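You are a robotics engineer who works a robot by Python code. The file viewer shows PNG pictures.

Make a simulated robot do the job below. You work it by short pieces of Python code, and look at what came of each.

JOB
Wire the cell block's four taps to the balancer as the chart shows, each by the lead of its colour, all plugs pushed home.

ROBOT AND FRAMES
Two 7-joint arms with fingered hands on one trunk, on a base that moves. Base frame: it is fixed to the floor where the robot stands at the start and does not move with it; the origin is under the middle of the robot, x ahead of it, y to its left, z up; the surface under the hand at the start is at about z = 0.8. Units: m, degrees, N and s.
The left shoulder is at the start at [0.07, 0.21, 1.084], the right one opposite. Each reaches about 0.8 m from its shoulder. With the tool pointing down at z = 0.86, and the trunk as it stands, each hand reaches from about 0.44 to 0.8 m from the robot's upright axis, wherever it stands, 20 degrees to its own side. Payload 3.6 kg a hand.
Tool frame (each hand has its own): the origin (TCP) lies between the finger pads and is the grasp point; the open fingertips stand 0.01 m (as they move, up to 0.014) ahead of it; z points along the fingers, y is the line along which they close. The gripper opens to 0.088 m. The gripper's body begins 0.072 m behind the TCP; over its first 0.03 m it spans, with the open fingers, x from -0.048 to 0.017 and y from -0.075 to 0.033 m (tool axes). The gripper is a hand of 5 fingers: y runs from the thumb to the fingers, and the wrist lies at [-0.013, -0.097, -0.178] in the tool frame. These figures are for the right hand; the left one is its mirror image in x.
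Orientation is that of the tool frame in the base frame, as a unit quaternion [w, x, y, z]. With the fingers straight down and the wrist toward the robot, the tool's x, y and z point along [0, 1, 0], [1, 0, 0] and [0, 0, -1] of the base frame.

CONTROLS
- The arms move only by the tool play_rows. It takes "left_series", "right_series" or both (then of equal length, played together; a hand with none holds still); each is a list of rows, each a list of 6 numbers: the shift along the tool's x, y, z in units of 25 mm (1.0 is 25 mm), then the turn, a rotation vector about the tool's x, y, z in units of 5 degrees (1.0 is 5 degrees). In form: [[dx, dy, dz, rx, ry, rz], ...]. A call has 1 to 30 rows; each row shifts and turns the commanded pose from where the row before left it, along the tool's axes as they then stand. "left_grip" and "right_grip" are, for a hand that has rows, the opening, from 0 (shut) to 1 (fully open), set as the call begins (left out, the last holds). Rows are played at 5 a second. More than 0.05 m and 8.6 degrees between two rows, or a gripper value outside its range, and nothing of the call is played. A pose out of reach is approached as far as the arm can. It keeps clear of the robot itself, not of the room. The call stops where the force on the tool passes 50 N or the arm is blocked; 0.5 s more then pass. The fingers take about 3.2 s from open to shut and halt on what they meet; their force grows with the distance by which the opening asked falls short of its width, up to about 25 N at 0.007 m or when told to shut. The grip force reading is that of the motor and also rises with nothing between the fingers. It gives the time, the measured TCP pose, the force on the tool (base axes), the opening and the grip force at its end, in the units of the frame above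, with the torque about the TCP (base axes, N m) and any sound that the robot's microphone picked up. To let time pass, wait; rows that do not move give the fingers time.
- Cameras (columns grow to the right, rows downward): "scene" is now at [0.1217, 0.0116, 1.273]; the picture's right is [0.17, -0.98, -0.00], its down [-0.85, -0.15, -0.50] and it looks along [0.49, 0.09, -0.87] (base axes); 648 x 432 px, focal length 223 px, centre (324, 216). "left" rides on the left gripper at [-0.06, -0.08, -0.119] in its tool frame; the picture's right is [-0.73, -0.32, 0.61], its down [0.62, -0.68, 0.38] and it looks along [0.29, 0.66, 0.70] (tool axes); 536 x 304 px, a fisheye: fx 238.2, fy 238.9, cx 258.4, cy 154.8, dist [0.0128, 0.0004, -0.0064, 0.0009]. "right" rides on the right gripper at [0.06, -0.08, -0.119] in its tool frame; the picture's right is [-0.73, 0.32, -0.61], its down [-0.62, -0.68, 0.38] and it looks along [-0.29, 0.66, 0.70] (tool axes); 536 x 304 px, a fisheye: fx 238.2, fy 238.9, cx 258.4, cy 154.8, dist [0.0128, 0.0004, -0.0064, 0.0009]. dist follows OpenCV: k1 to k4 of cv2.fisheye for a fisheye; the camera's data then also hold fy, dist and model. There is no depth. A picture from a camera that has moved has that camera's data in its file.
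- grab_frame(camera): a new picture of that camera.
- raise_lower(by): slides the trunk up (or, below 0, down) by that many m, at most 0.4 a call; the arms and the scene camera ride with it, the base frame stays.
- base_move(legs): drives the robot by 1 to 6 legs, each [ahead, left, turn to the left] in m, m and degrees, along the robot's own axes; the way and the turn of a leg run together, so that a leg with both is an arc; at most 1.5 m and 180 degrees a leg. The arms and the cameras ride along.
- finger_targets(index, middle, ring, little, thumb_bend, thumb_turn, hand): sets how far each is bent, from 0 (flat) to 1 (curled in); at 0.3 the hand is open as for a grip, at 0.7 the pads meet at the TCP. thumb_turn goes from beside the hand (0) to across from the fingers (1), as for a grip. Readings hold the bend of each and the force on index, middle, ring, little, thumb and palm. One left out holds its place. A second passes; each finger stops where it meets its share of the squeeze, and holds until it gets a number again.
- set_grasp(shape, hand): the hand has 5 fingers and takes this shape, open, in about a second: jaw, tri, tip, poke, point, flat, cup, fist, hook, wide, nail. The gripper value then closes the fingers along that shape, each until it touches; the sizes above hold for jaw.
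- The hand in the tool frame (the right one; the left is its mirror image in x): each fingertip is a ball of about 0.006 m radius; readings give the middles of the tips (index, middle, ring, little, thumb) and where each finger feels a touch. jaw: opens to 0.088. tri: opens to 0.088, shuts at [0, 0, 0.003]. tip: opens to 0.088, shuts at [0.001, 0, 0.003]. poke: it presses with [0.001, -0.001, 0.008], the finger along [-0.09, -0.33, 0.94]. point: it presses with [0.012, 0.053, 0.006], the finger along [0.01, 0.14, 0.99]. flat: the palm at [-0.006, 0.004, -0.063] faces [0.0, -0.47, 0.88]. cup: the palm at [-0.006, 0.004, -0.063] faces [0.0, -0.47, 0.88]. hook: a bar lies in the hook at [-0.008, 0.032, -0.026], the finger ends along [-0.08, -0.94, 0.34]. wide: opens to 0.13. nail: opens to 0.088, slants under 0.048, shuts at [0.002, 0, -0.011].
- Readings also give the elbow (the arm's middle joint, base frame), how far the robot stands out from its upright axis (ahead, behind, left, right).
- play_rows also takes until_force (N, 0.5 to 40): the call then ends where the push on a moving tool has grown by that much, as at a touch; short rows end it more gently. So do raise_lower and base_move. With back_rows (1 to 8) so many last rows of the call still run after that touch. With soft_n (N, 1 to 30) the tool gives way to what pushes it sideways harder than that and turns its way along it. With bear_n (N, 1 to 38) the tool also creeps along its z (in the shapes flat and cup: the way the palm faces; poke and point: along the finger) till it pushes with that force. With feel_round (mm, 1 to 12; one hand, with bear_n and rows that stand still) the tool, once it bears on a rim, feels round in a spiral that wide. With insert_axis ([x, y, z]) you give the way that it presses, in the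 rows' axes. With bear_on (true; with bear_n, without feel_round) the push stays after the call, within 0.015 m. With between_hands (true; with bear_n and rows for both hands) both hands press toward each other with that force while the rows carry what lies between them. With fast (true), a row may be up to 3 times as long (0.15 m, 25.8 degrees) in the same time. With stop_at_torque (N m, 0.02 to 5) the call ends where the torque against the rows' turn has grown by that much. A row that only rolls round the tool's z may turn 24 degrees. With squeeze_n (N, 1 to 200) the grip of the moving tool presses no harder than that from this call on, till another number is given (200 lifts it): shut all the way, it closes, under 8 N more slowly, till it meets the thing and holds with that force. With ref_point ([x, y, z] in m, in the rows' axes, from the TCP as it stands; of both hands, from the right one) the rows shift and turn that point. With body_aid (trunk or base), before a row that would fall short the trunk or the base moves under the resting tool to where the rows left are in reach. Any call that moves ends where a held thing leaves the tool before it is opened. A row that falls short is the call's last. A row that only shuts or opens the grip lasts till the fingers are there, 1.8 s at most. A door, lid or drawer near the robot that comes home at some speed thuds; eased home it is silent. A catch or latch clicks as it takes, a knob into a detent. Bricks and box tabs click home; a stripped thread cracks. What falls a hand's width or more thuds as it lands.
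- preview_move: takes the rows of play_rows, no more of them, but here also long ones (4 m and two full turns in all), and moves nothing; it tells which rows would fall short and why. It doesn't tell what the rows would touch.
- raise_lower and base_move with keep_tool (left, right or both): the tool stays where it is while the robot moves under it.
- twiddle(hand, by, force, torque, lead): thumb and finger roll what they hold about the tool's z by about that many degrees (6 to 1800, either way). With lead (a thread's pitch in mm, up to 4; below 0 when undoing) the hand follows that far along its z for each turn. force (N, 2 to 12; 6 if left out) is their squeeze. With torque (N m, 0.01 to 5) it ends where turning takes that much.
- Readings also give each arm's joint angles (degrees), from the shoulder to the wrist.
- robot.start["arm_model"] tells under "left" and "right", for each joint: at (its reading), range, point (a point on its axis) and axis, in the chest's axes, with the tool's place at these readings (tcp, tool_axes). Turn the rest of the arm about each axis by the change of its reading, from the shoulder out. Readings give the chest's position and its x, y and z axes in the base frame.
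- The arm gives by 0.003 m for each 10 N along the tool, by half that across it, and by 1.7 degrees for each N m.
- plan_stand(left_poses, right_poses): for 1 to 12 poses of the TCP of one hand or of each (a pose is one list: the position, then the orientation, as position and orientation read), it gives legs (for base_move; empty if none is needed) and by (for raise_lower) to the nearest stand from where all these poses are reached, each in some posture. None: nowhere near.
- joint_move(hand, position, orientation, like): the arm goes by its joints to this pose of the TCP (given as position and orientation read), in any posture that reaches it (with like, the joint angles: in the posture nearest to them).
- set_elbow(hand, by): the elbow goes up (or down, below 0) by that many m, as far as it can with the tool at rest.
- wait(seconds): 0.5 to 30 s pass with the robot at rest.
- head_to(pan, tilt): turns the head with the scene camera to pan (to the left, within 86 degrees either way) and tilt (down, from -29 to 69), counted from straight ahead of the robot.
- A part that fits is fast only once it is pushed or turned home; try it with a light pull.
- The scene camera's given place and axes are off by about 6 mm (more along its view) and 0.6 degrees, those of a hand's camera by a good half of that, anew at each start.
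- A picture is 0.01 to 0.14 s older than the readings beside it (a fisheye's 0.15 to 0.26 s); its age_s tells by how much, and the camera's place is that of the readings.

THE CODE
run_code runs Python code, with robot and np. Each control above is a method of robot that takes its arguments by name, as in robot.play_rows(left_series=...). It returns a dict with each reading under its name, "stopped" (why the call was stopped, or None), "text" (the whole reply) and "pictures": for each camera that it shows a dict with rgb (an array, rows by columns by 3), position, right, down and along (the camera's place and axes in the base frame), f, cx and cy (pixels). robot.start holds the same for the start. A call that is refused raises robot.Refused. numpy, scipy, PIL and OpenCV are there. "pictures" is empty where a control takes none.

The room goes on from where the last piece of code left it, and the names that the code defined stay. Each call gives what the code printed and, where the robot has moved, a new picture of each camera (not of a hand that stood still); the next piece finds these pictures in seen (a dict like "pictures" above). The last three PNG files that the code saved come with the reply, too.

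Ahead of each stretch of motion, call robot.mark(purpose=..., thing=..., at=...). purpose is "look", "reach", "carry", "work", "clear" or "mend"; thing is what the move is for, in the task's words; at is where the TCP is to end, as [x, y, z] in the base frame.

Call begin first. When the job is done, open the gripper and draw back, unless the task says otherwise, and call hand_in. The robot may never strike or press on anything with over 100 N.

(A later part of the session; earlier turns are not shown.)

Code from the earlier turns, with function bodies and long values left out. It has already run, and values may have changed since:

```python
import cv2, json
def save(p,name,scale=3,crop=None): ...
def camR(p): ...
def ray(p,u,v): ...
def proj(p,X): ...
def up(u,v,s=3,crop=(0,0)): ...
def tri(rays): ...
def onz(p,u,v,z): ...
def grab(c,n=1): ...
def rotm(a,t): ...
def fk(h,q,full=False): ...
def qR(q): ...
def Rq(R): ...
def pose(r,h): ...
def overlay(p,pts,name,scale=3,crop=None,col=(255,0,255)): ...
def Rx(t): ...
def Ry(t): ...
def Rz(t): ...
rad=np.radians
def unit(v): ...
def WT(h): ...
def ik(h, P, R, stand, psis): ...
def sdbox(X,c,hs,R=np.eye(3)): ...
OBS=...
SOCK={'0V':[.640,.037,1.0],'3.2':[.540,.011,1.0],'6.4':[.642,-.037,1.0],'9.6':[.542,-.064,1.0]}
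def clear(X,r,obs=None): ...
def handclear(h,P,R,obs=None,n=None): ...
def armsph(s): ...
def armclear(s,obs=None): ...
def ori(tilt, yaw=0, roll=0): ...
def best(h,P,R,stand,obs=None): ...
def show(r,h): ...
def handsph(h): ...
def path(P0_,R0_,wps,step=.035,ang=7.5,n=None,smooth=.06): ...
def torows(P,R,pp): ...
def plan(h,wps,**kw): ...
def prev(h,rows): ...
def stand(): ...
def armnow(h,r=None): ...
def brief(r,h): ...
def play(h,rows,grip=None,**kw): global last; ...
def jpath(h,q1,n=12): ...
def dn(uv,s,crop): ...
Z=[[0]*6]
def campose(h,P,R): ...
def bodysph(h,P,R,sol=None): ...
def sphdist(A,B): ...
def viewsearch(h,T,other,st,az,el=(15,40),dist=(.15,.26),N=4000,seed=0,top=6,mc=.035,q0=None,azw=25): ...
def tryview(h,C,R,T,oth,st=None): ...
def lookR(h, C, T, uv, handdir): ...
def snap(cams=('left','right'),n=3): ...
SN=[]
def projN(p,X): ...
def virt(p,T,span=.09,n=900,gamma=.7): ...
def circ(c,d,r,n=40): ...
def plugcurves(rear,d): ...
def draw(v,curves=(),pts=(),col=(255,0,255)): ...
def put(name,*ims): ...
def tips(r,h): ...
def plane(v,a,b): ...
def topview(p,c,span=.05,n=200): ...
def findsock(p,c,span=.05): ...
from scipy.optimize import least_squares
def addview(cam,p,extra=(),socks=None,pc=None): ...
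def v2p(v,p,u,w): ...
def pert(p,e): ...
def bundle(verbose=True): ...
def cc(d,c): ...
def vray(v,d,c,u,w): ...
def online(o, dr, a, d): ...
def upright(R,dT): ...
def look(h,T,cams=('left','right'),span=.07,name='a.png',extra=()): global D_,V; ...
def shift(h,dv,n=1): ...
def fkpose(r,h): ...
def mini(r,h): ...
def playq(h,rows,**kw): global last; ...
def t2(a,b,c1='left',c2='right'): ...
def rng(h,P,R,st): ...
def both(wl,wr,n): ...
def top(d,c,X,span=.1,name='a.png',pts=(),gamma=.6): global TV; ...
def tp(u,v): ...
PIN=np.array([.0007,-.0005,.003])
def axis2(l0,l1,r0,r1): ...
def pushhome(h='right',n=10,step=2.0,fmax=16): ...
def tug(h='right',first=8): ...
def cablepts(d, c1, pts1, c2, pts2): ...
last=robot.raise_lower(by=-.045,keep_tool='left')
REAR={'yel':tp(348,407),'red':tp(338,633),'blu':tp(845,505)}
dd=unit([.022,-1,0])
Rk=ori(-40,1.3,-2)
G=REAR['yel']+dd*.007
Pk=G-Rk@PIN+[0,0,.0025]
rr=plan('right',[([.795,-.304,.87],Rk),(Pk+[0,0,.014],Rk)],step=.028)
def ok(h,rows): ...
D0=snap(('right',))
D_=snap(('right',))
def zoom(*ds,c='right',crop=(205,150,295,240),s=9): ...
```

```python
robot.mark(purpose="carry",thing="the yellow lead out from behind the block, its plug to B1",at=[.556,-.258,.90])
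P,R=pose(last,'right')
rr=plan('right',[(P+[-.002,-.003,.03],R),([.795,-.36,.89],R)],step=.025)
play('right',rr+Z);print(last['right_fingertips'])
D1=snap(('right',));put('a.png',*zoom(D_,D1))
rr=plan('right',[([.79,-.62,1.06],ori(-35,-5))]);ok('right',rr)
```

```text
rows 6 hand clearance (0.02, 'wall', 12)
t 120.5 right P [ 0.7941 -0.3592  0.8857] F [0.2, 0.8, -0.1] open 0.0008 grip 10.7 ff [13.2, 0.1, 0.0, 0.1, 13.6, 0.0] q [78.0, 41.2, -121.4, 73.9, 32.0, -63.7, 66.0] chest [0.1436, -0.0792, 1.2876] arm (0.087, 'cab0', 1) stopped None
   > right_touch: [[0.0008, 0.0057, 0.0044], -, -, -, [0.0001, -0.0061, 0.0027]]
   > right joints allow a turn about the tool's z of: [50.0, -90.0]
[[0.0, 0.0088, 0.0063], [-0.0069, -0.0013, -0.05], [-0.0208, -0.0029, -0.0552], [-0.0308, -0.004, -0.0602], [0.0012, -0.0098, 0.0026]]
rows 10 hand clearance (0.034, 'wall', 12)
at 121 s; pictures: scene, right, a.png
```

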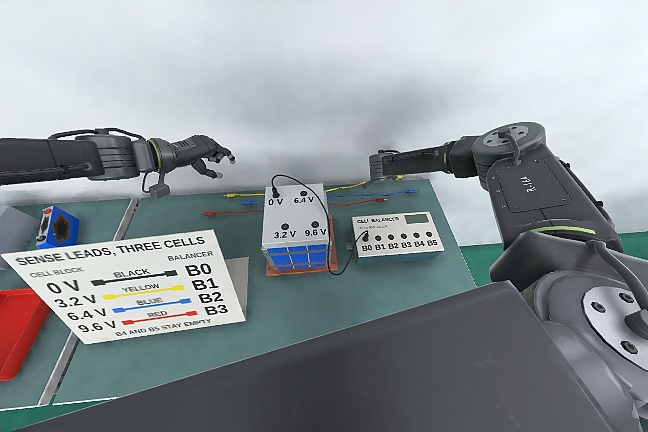

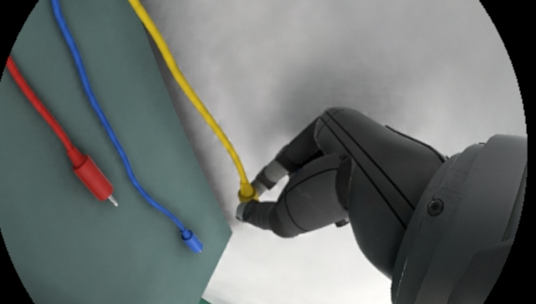

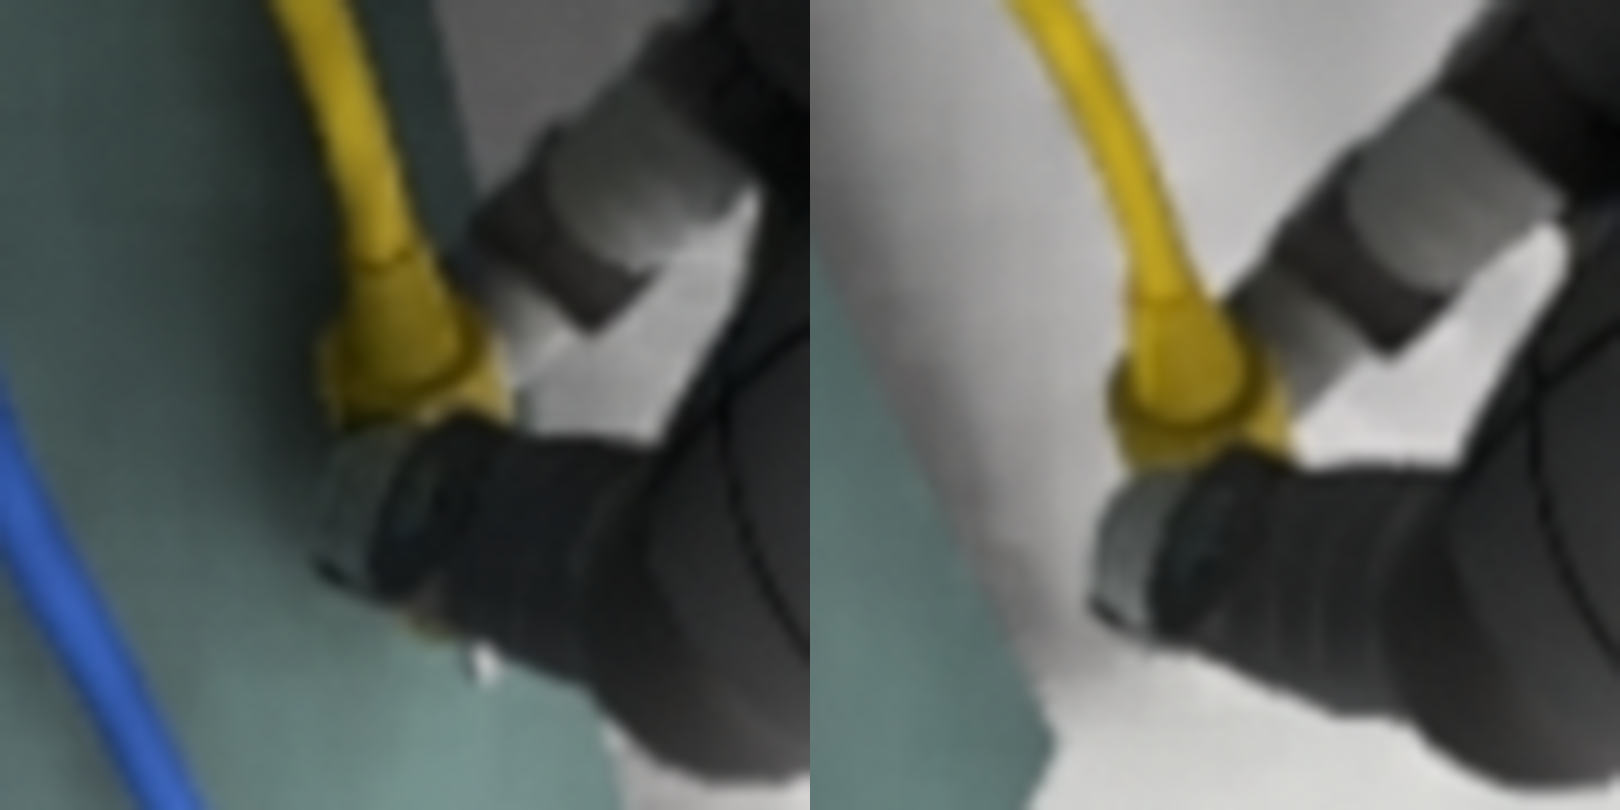

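```python
rr=plan('right',[([.79,-.67,1.10],ori(-30,-5))],step=.033)
if ok('right',rr):
    play('right',rr+Z*2);print(last['right_fingertips'])
    D_=snap(('right','scene','left'));top(D_,'scene',[.68,-.25,.8057],span=.7,gamma=1)
```

```text
rows 13 hand clearance (0.034, 'wall', 12)
t 124.9 right P [ 0.7899 -0.6723  1.0995] F [0.1, 0.4, 0.7] open 0.0004 grip 11.0 ff [13.0, 0.1, 0.1, 0.1, 13.3, 0.0] q [103.9, 75.3, -115.4, 60.0, 65.0, -46.0, 6.4] chest [0.1428, -0.079, 1.2866] arm (0.13, 'wall', 1) stopped None
   > left_mean force: [0.05, -0.1, -0.2]
   > right_mean force: [-0.16, -0.33, -0.06]
   > right_touch: [[0.0011, 0.0061, 0.0049], -, -, -, [0.0009, -0.006, 0.0037]]
   > right joints allow a turn about the tool's z of: [90.0, -40.0]
[[0.0, 0.0088, 0.0063], [-0.0069, -0.0013, -0.05], [-0.0208, -0.0029, -0.0552], [-0.0308, -0.004, -0.0602], [0.0012, -0.0098, 0.0026]]
at 125 s; pictures: scene, right, a.png
```

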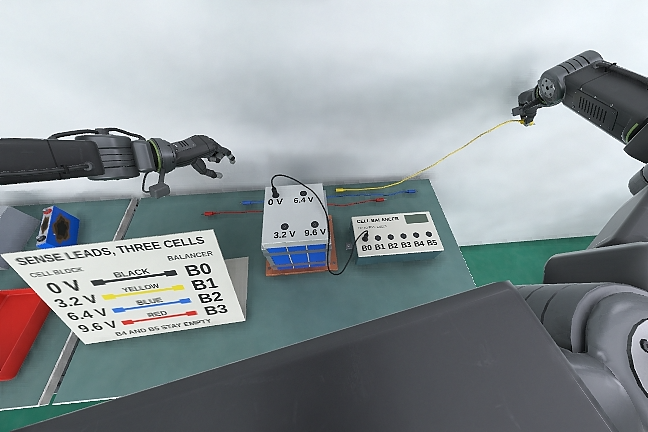

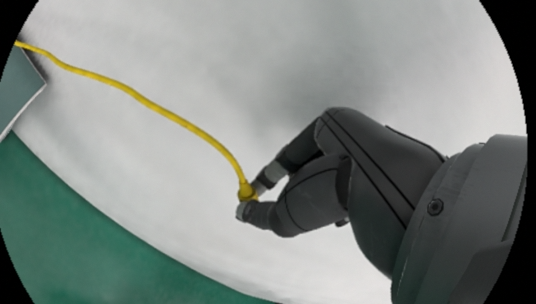

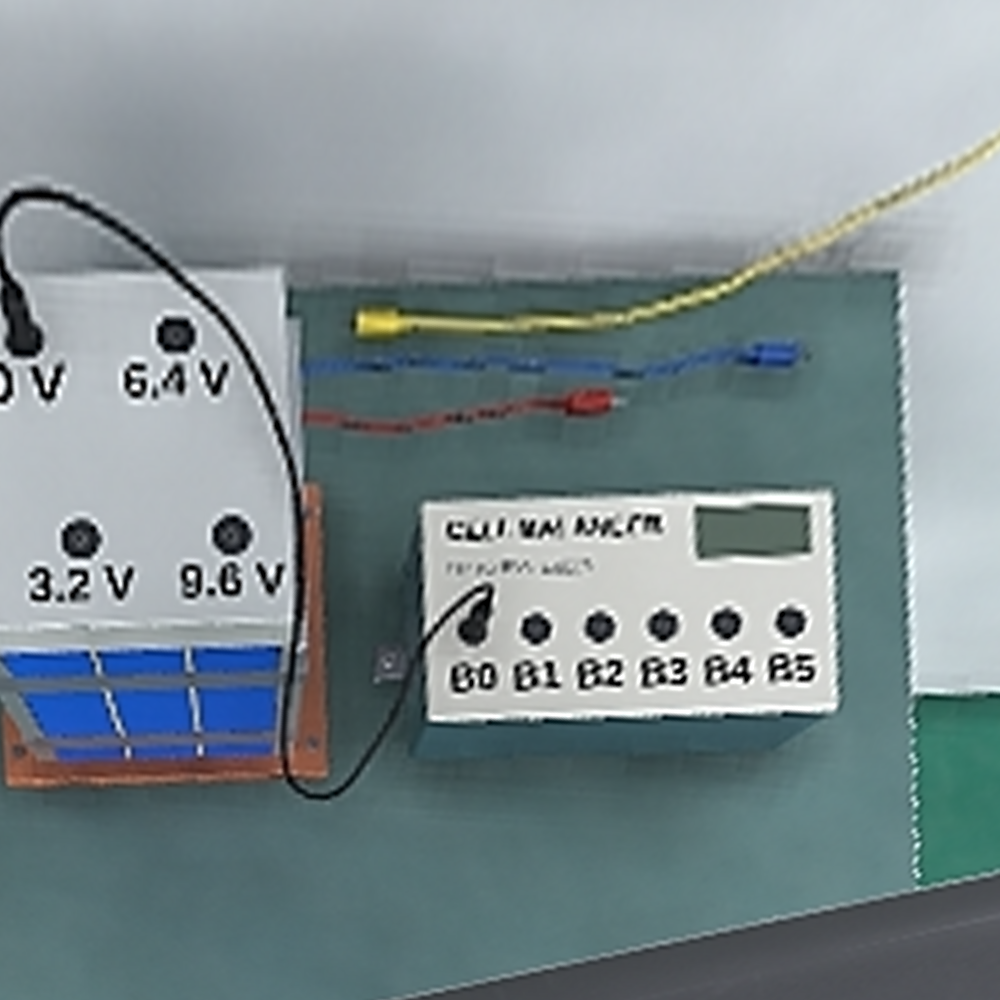

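```python
O2=dict(OBS);O2['p1']=(SOCK['B1']+[0,0,.03],np.array([.008,.008,.035]),np.eye(3))
for y in(-.17,-.21,-.25):
    for tilt in(32,38):
        so=ik('right',np.array([.803,y,.809]),ori(tilt,0,-2),stand(),range(-90,61,30));print(y,tilt,[(s['psi'],int(s['q'][3]),int(s['mg']),armclear(s,O2)[:2]) for s in so if s['q'][5]<0])
Ri=ori(50,-10)
rr=plan('right',[([.69,-.73,1.10],ori(-15,-10)),([.62,-.55,1.07],ori(20,-10)),([.60,-.34,1.0],Ri),([.556,-.275,.945],Ri)]);prev('right',rr)
```

```text
-0.17 32 [(-90, 51, 32, (-0.005, 'p1')), (-60, 51, 44, (0.02, 'p1')), (-30, 51, 49, (0.049, 'p1')), (0, 51, 49, (0.063, 'bal')), (30, 51, 21, (0.04, 'bal'))]
-0.17 38 [(-90, 47, 33, (-0.003, 'p1')), (-60, 47, 45, (0.024, 'p1')), (-30, 47, 45, (0.046, 'bal')), (0, 47, 21, (0.036, 'bal')), (30, 47, 22, (0.029, 'bal'))]
-0.21 32 [(-90, 50, 33, (0.015, 'p1')), (-60, 50, 44, (0.045, 'p1')), (-30, 50, 48, (0.056, 'bal')), (0, 50, 43, (0.054, 'bal')), (30, 50, 20, (0.038, 'bal'))]
-0.21 38 [(-90, 45, 34, (0.022, 'p1')), (-60, 45, 43, (0.04, 'bal')), (-30, 45, 43, (0.04, 'bal')), (0, 45, 8, (0.031, 'bal')), (30, 45, 21, (0.028, 'bal'))]
-0.25 32 [(-90, 47, 32, (0.042, 'p1')), (-60, 47, 43, (0.05, 'bal')), (-30, 47, 45, (0.052, 'bal')), (0, 47, 24, (0.045, 'bal')), (30, 47, 20, (0.036, 'bal'))]
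-0.25 38 [(-90, 42, 32, (0.034, 'bal')), (-60, 42, 40, (0.036, 'bal')), (-30, 42, 40, (0.035, 'bal')), (0, 42, 0, (0.028, 'bal')), (30, 42, 20, (0.026, 'bal'))]
rows 19 hand clearance (0.055, 'cab0', 15)
every row is in reach
right fingertips at the last pose, as now bent (base frame): [[0.566, -0.273, 0.941], [0.547, -0.317, 0.971], [0.544, -0.33, 0.964], [0.541, -0.34, 0.959], [0.547, -0.271, 0.943]]
at 125 s; pictures: scene
```

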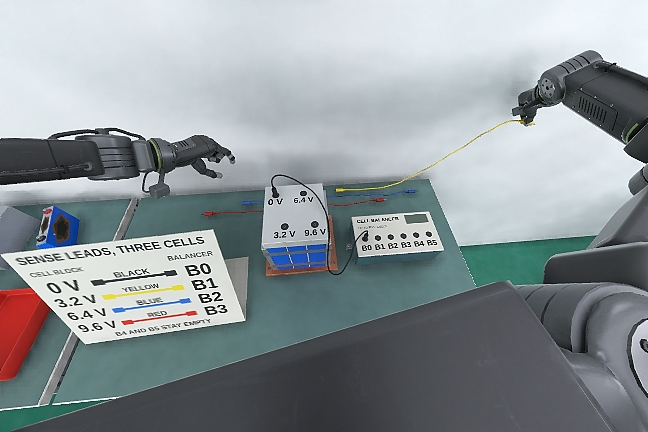

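```python
play('right',rr+Z*3);print(last['right_fingertips'])
dT=np.array([-np.sin(rad(50)),0,np.cos(rad(50))]);tipT=np.array([.0005,0,.0055])+dT*.035
T=SOCK['B1'];look('right',T+[0,0,.02],cams=('scene','right'),span=.1)
top(D_,'scene',[.68,-.25,.8057],span=.7,gamma=1,name='b.png');put('c.png',*zoom(SN[2],D_))
```

```text
t 132.0 right P [ 0.5556 -0.275   0.9451] F [-0.6, -0.3, -0.8] open 0.0 grip 11.7 ff [12.3, 0.0, 0.0, 0.1, 12.3, 0.1] q [-36.4, 25.7, 21.6, 125.4, 64.9, -42.4, 25.0] chest [0.1411, -0.0791, 1.2882] arm (0.136, 'bal', 0) stopped None
   > left_mean force: [0.13, -0.15, 0.15]
   > right_mean force: [0.07, -0.06, -0.14]
   > right_touch: [[0.0008, 0.007, 0.0051], -, -, -, [0.001, -0.006, 0.0037]]
   > right joints allow a turn about the tool's z of: [150.0, -170.0]
[[-0.0002, 0.01, 0.0051], [-0.0069, -0.0013, -0.05], [-0.0208, -0.0029, -0.0552], [-0.0308, -0.004, -0.0602], [0.0017, -0.0082, 0.0026]]
tip-target [  0.4528 -16.2478  11.0674]
at 132 s; pictures: scene, right, a.png, b.png, c.png
```

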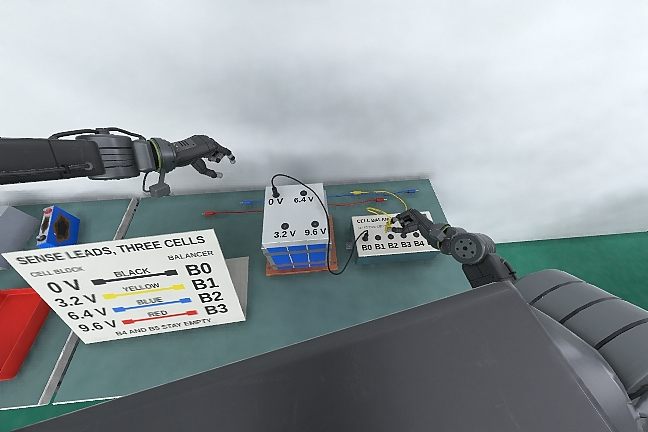

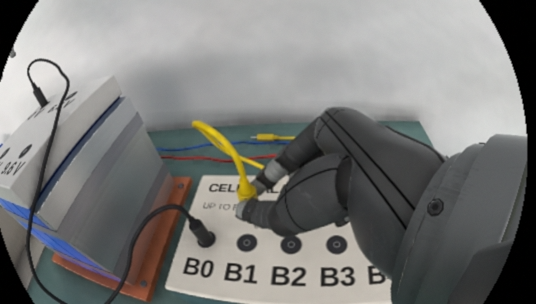

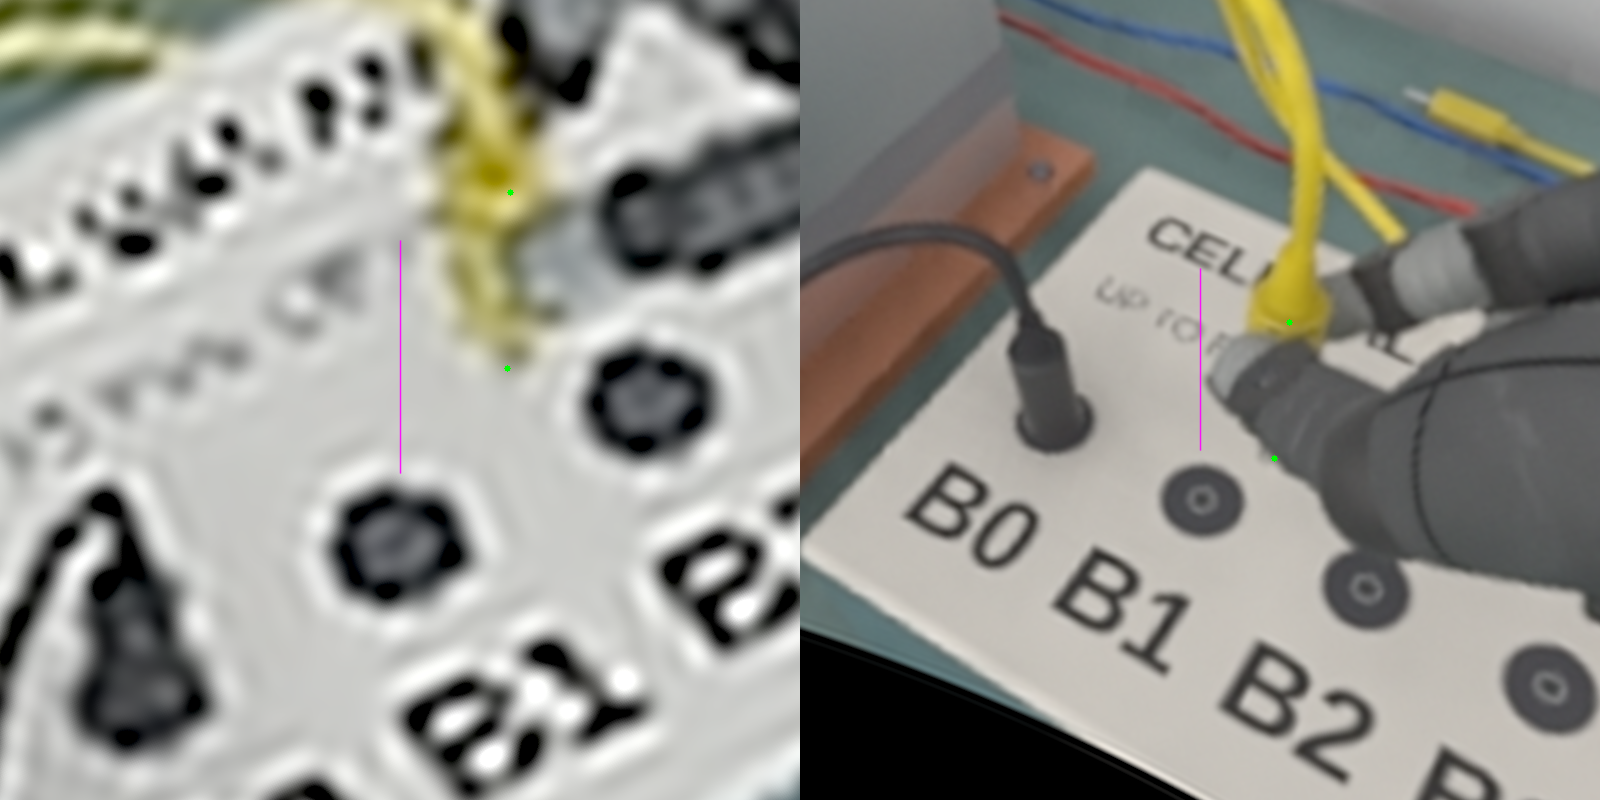

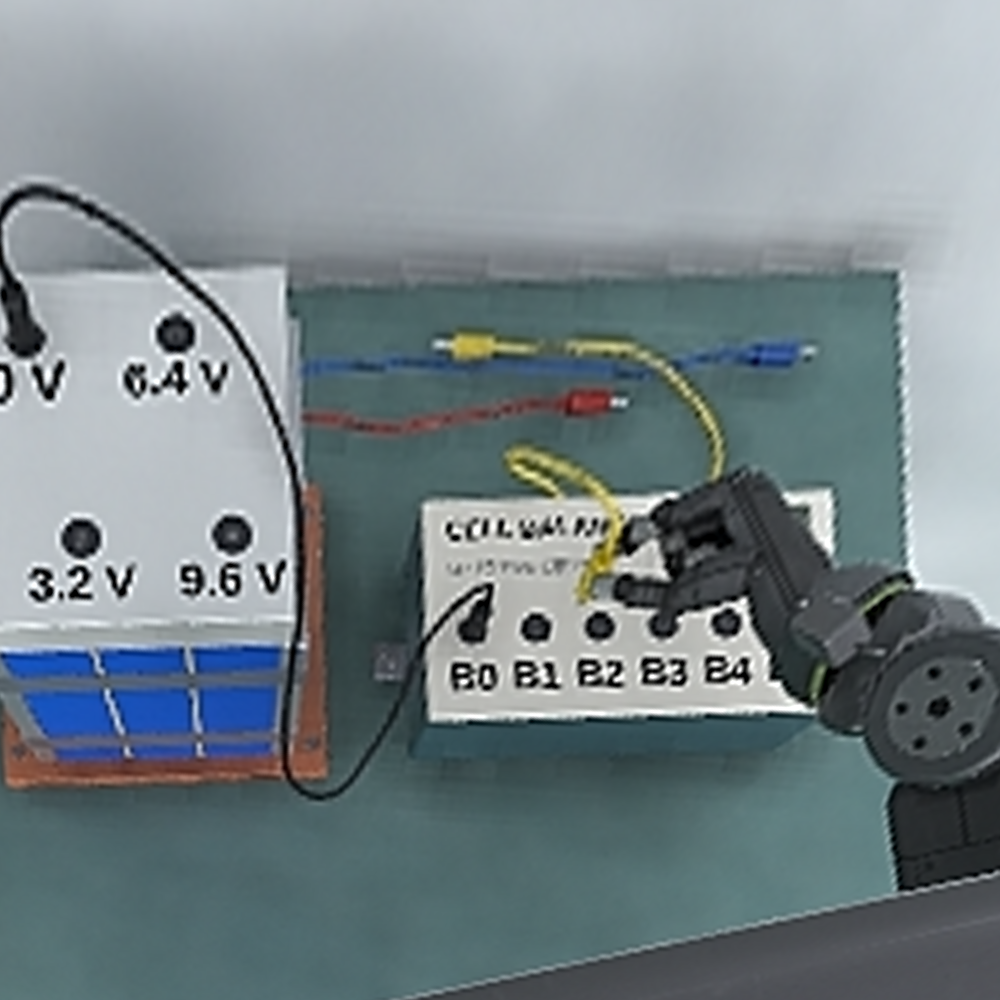

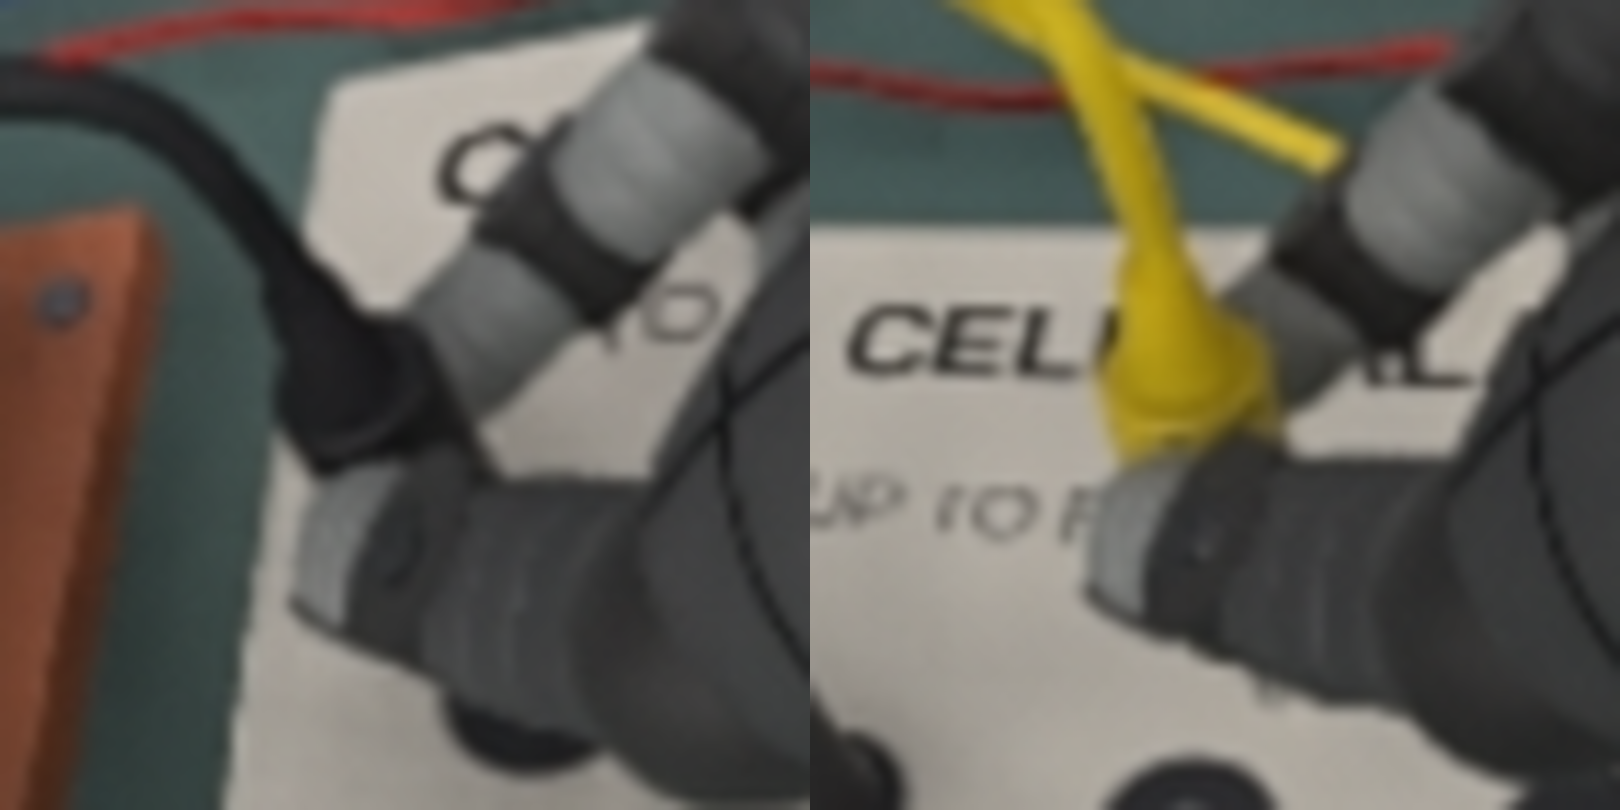

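```python
print(addview('right',D_['right'],socks=['B1','B2','B3'],pc=cc(D_,'right')))
def zp(u,v): return up(u%810,v,9,(205,150))
def localcam(d,c,socks):
    # shift the camera so that the seen sockets fall on their known places
    p=cc(d,c);o=[(k,findsock(p,SOCK[k])) for k in socks];o=[(k,f[1]) for k,f in o if f]
    if not o:return p
    f=lambda e:np.r_[e/([.001]*3+[.003]*3),((projN(pert(p,e),np.array([SOCK[k] for k,_ in o]))-[u for _,u in o])/.15).ravel()]
    e=least_squares(f,np.zeros(6),x_scale=.001).x;print(c,[k for k,_ in o],(e*1000).round(1));return pert(p,e)
pr=localcam(D_,'right',['B1','B2','B3']);ps=localcam(D_,'scene',['B1','B2','3.2','9.6'])
P,R=pose(last,'right')
def chroma(p,col):
    im=np.asarray(p['rgb']).astype(np.float32);r,g,b=im[...,0],im[...,1],im[...,2]
    x={'yel':(r+g)/2-b,'blu':b-r,'red':r-g}[col];q=dict(p);q['rgb']=np.repeat(np.clip(x*1.6,0,255)[...,None],3,2);return q
Vs=virt(chroma(ps,'yel'),P+[0,0,-.012],span=.06,n=800,gamma=1);Vs2=virt(ps,P+[0,0,-.012],span=.06,n=800,gamma=1.3)
cur=plugcurves(P+R@(tipT-.0419*dT),R@dT)
put('a.png',draw(Vs,cur),draw(Vs2,cur))
for y in range(200,560,40):
    w=Vs['rgb'][y,250:550,0].astype(float);w=np.clip(w-.4*w.max(),0,None);print(y,round(250+(w*np.arange(300)).sum()/w.sum()),int(w.max()))
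```

```text
['B1', 'B3']
right ['B1', 'B3'] [-0.4 -0.4 -0.4  0.4 -0.7  0.3]
scene ['B1', 'B2', '3.2', '9.6'] [-0.2 -0.1 -0.4 -0.6  0.2  1.3]
200 306 87
240 316 100
280 323 110
320 321 114
360 310 98
400 298 78
440 297 68
480 306 70
520 324 72
at 132 s; pictures: a.png
```

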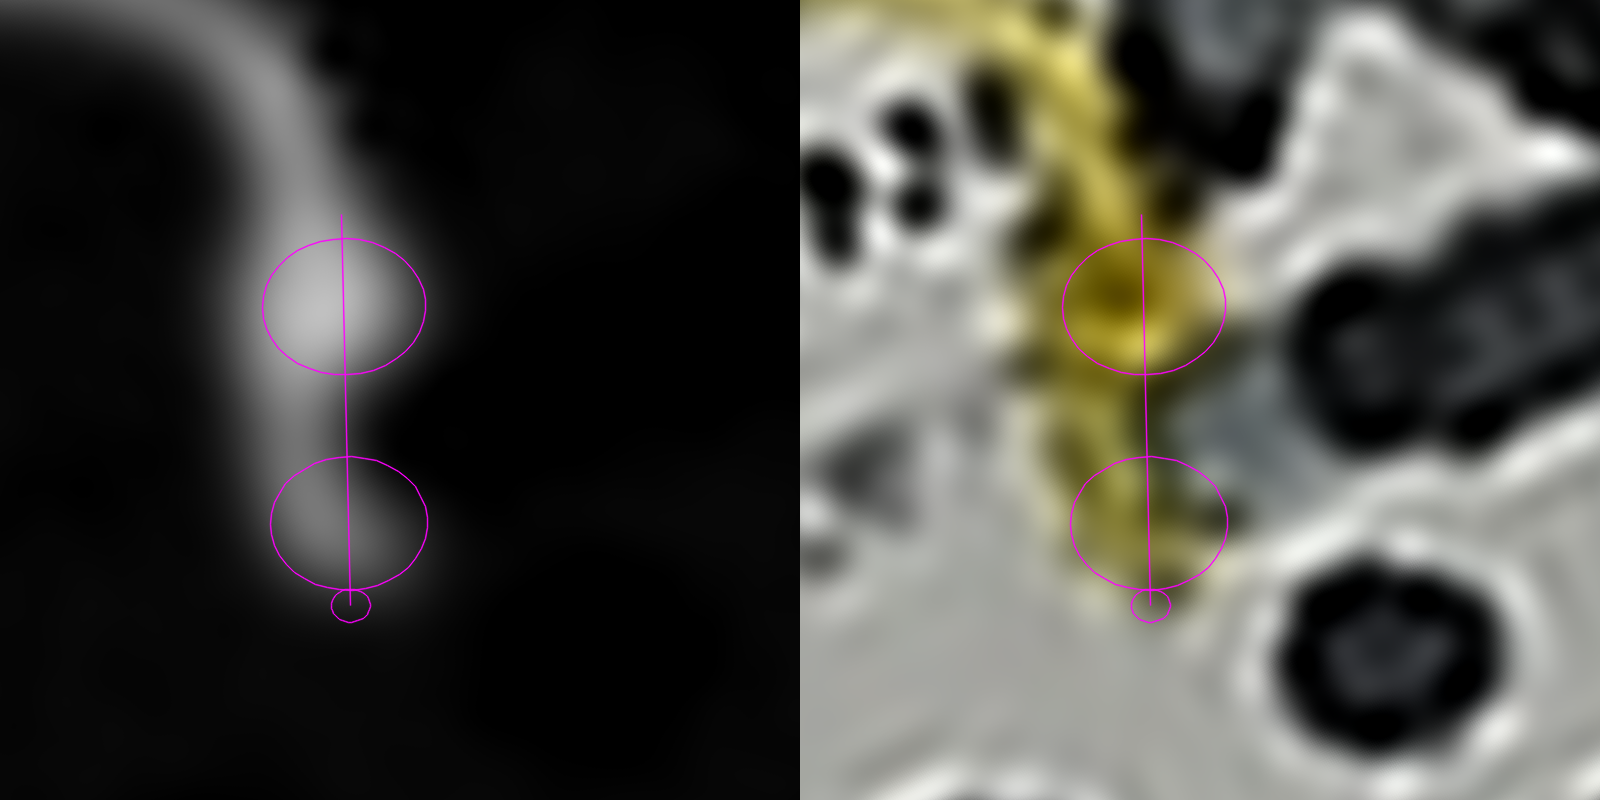

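```python
LB,RB,LP=.0284,.0056,.0135
def fitplug(obsl,P,R,rear0,d0,ymid,sd=.06):
    # obsl: (camera, distance along the axis from the rear, uv, sigma)
    def un(x): return x[:3],unit(np.array(d0)+[x[3]*d0[2],x[4],-x[3]*d0[0]])
    def f(x):
        re,d=un(x);o=[[x[3]/sd,x[4]/sd,(re[1]+d[1]*.008-ymid)/.001]]
        for p,s,uv,sg in obsl:o.append((proj(p,P+R@(re+d*s))-uv)/sg)
        return np.concatenate(o)
    s=least_squares(f,np.r_[rear0,0,0],x_scale=[.001]*3+[.03]*2);re,d=un(s.x);print('rear',re,'d',d,'a',np.degrees(np.arctan2(d[0],d[2])).round(1),'res',s.fun.round(1));return re+d*(LB+LP),d
tipT,dT=fitplug([(pr,0,zp(1183,365),.5),(pr,LB+LP-.0005,zp(1272,700),.6),(pr,-.0105,zp(1158,268),.8),(Vs,0,(324,297),10),(Vs,LB,(340,520),13)],P,R,tipT-.0419*dT,dT,.0009)
print((P+R@tipT-T)*1000,R@dT)
R1=upright(R,dT);P1=T+[0,0,.005]-R1@tipT;print(P1,handclear('right',P1-[0,0,.023],R1))
playq('right',torows(P,R,path(P,R,[(P1,R1)],n=3))+Z*3)
look('right',T,cams=('scene','right'),span=.06)
```

```text
rear [0.0084 0.0012 0.0009] d [-0.7717 -0.087   0.63  ] a -50.8 res [-0.2 -1.5 -0.4  0.1  1.1 -0.1 -0.4 -0.2 -0.4 -0.6 -1.2  0.1 -0.4]
[ -1.8102 -14.8664  33.3101] [-0.0939 -0.0028 -0.9956]
[ 0.554  -0.2602  0.9168] (0.011, 'bal', 18)
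133.3 [0.5544, -0.2613, 0.9151] F [-0.19, -0.21, -0.37] op 0.0 ff [12.7, 0.0, 0.0, 0.1, 12.5, 0.1] None []
tip-target [ 0.3762 -1.0954  3.3201]
at 133 s; pictures: scene, right, a.png
```

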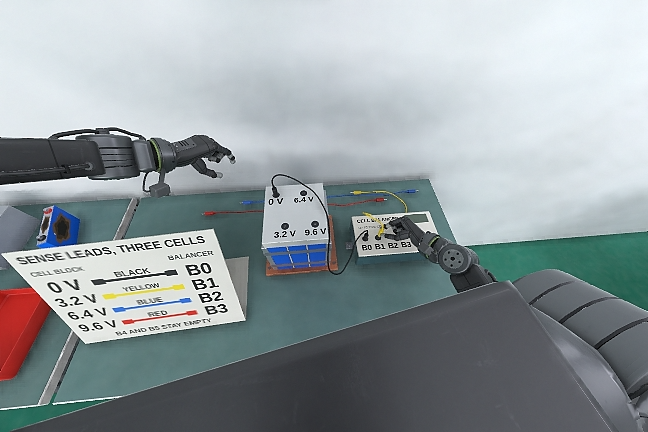

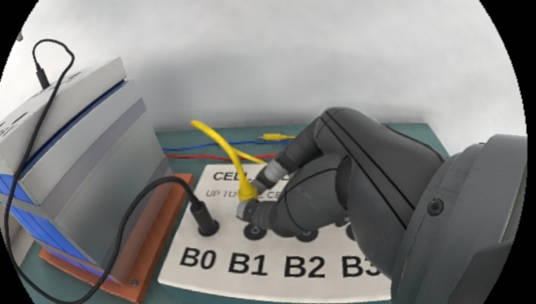

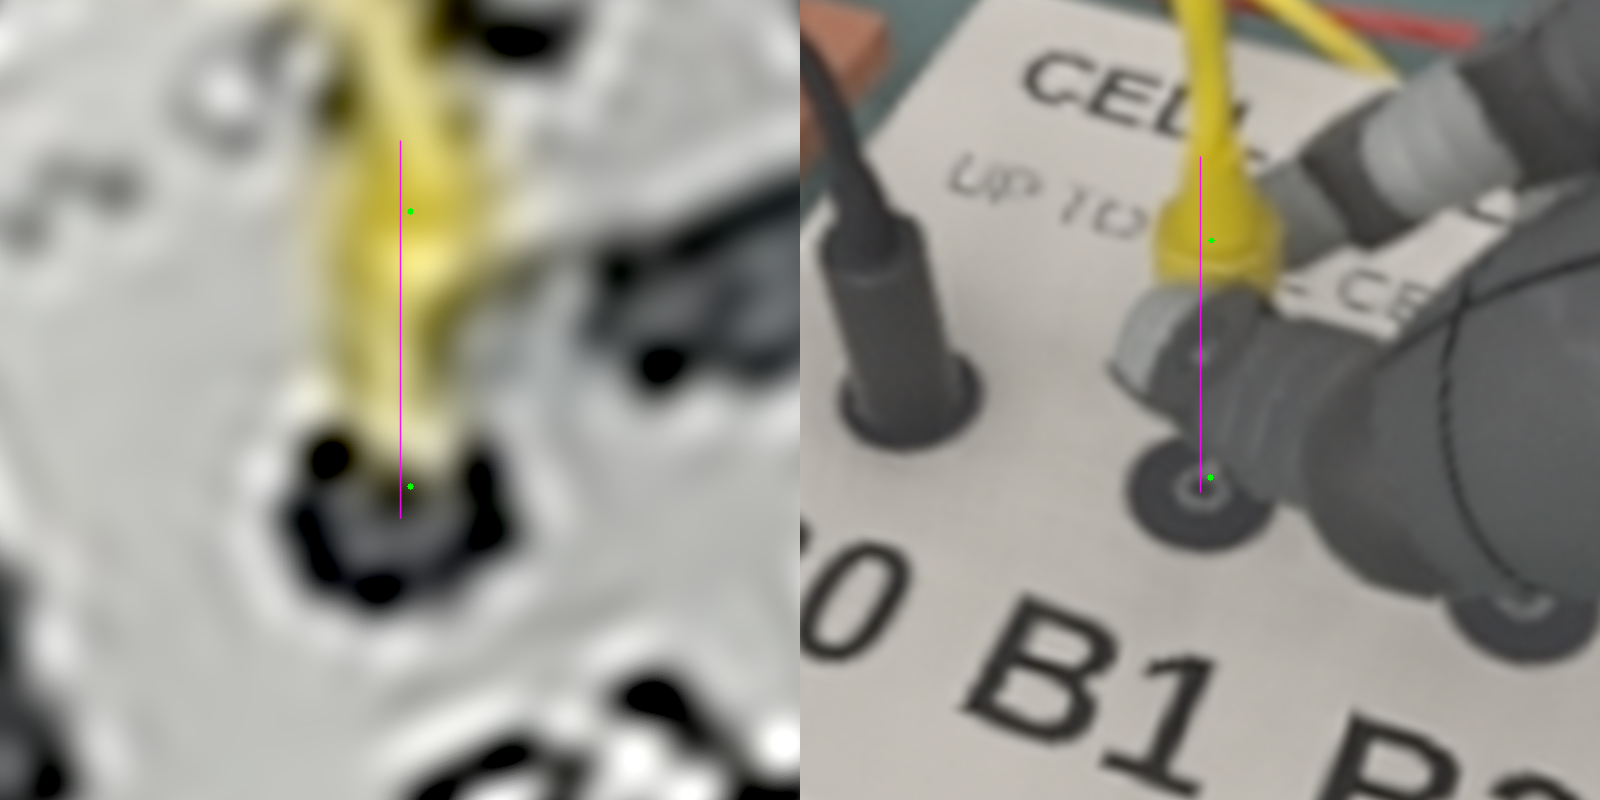

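```python
robot.mark(purpose="work",thing="push the yellow lead's plug home in B1",at=[.554,-.26,.897])
playq('right',shift('right',[-.6,1.4,0])+shift('right',[0,0,-10],6)+Z,until_force=4)
look('right',T,cams=('scene','right'),span=.06)
```

```text
135.6 [0.5554, -0.2586, 0.907] F [-0.3, 0.0, 2.2] op 0.0 ff [21.3, 0.0, 0.1, 0.1, 22.2, 0.0] None []
tip-target [ 1.718   1.8032 -4.73  ]
at 136 s; pictures: scene, right, a.png
```

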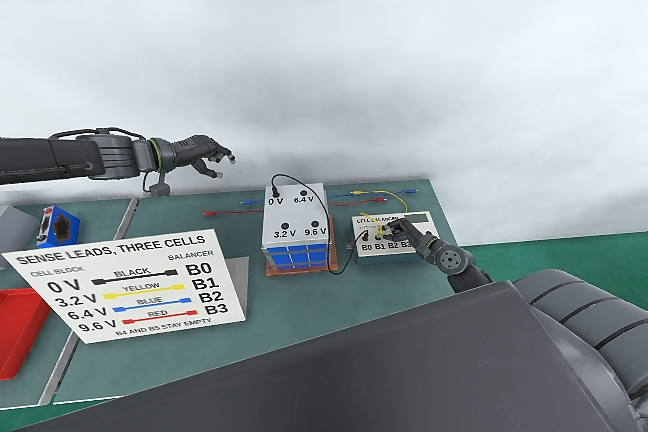

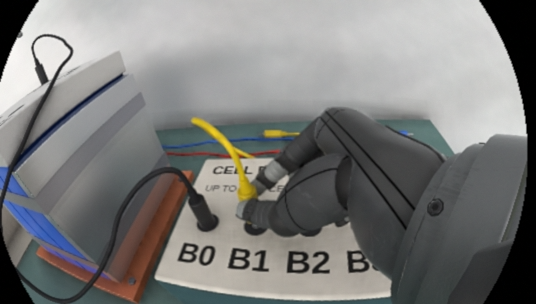

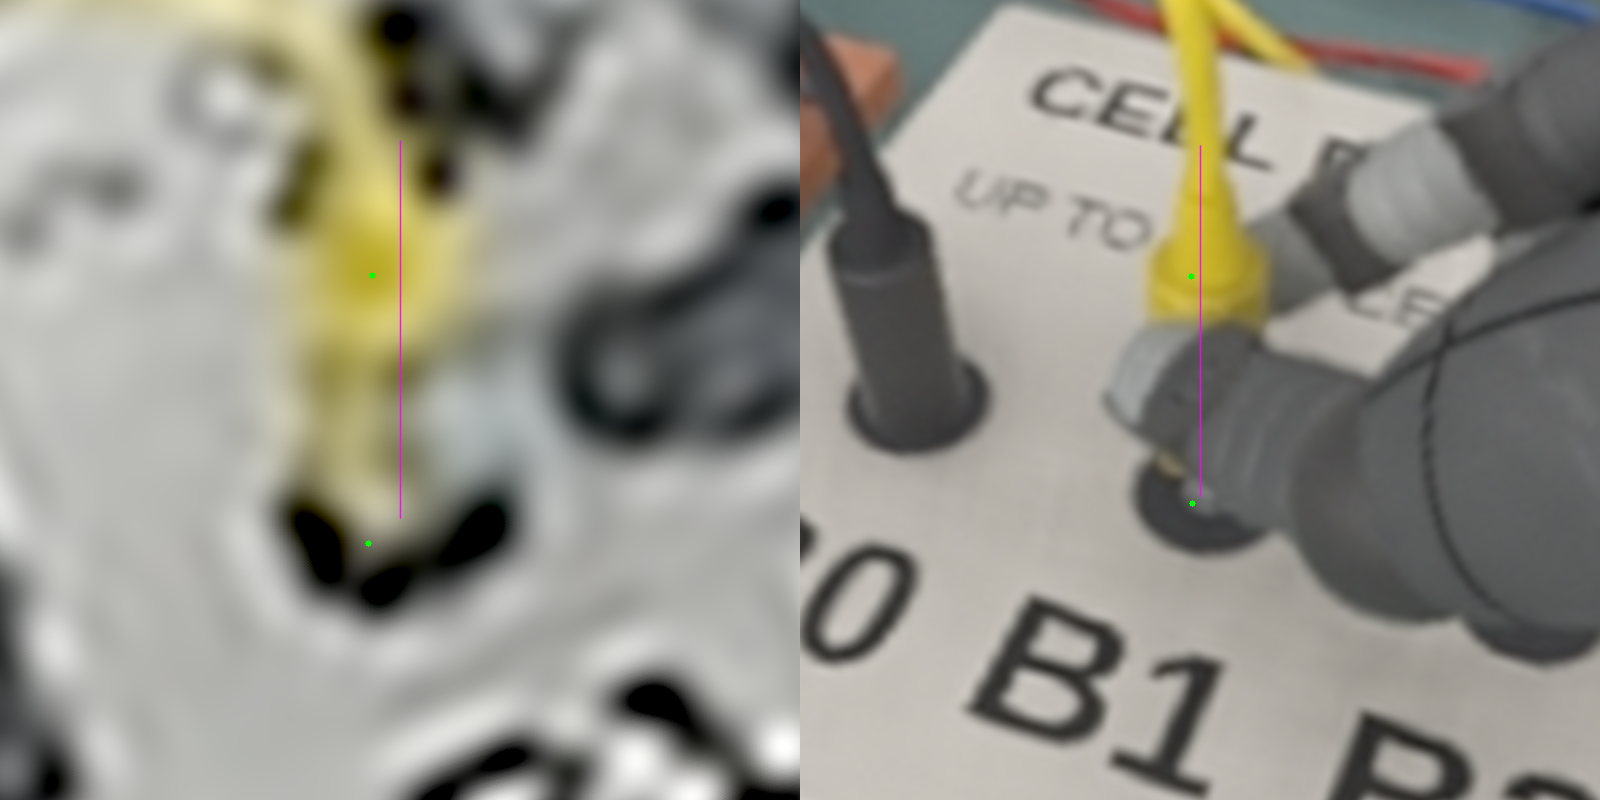

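```python
playq('right',shift('right',[-.8,-1.3,-7],4)+Z,until_force=9)
sn='snap' in last['text'] or pushhome()
print(sn,last.get('right_touch'))
if sn and not last['stopped']: tug()
look('right',T,cams=('scene','right'),span=.06)
```

```text
136.8 [0.5551, -0.2601, 0.9013] F [0.3, 0.4, 7.5] op 0.0 ff [26.1, 0.1, 0.0, 0.0, 26.1, 0.0] None []
137.2 [0.5542, -0.2606, 0.8998] F [1.1, 0.2, 9.8] op 0.0 ff [26.2, 0.0, 0.0, 0.0, 26.3, 0.0] None []
137.9 [0.5544, -0.2615, 0.8993] F [-0.9, -0.7, 11.7] op 0.0 ff [25.5, 0.1, 0.0, 0.0, 27.1, 0.1] None []
138.3 [0.5543, -0.2611, 0.896] F [-1.0, -0.5, 8.1] op 0.0 ff [25.3, 0.0, 0.0, 0.0, 26.6, 0.0] None ['heard: snap']
138.8 [0.5539, -0.2615, 0.8942] F [0.3, 0.7, 11.7] op 0.0 ff [26.2, 0.0, 0.0, 0.1, 26.5, 0.1] None []
True [[0.0007, 0.0066, 0.0054], None, None, None, [0.0027, -0.0048, 0.0036]]
140.0 [0.554, -0.2609, 0.8983] F [-0.25, 0.96, -1.07] op 0.0 ff [12.7, 0.0, 0.0, 0.0, 12.4, 0.1] None []
141.2 [0.555, -0.2638, 0.9004] F [-0.06, 0.44, -3.59] op 0.0 ff [0.0, 0.1, 0.0, 0.1, 0.0, 0.1] None []
tip-target [  1.2899  -3.3937 -11.331 ]
at 141 s; pictures: scene, right, a.png
```

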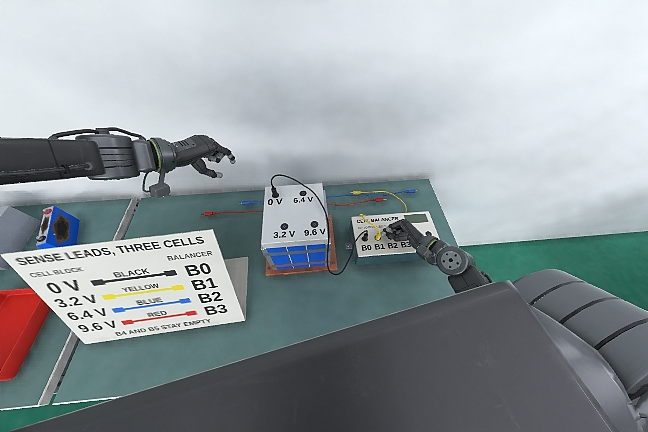

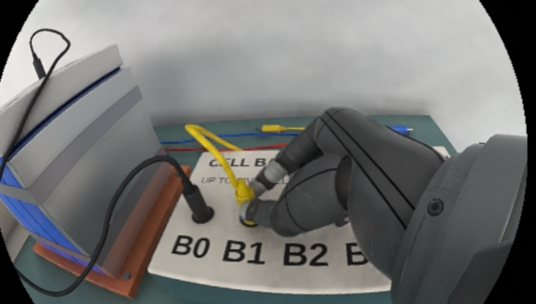

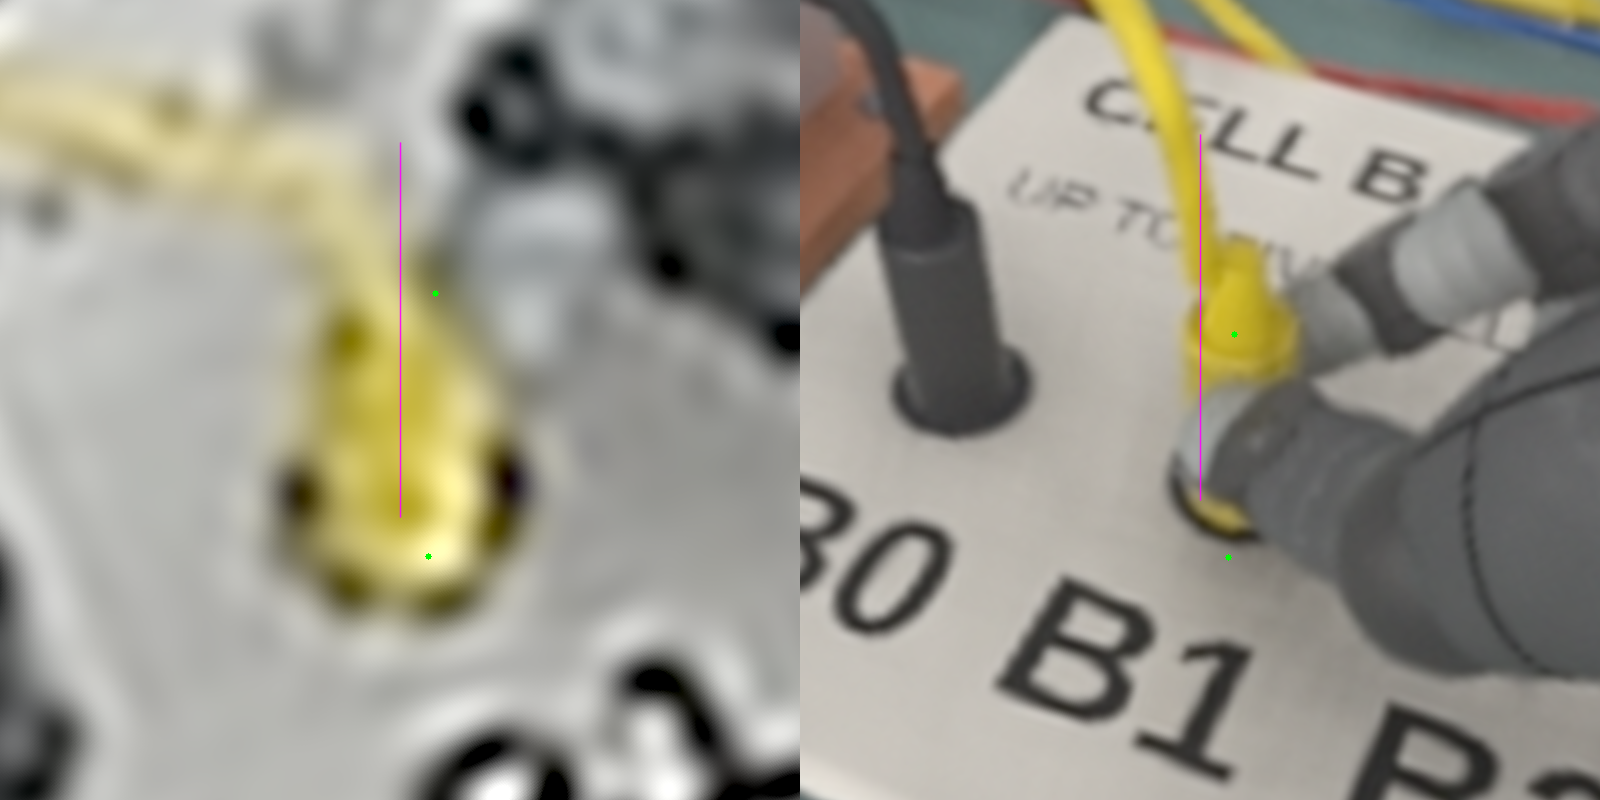

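```python
robot.mark(purpose="clear",thing="the yellow plug in B1",at=[.555,-.30,.95])
playq('right',shift('right',[0,-15,10],2)+shift('right',[0,-25,40],2)+Z*2,right_grip=.22)
look('right',T,cams=('scene','right'),span=.06);top(D_,'scene',[.68,-.25,.8057],span=.7,gamma=1,name='b.png');top(D_,'right',[.78,-.25,.8057],span=.2,name='c.png')
```

```text
142.8 [0.5546, -0.3, 0.9494] F [-0.44, -0.2, 0.25] op 0.018 ff [0.1, 0.0, 0.0, 0.0, 0.1, 0.1] None []
tip-target [  0.8195 -39.5885  37.666 ]
at 143 s; pictures: scene, right, a.png, b.png, c.png
```

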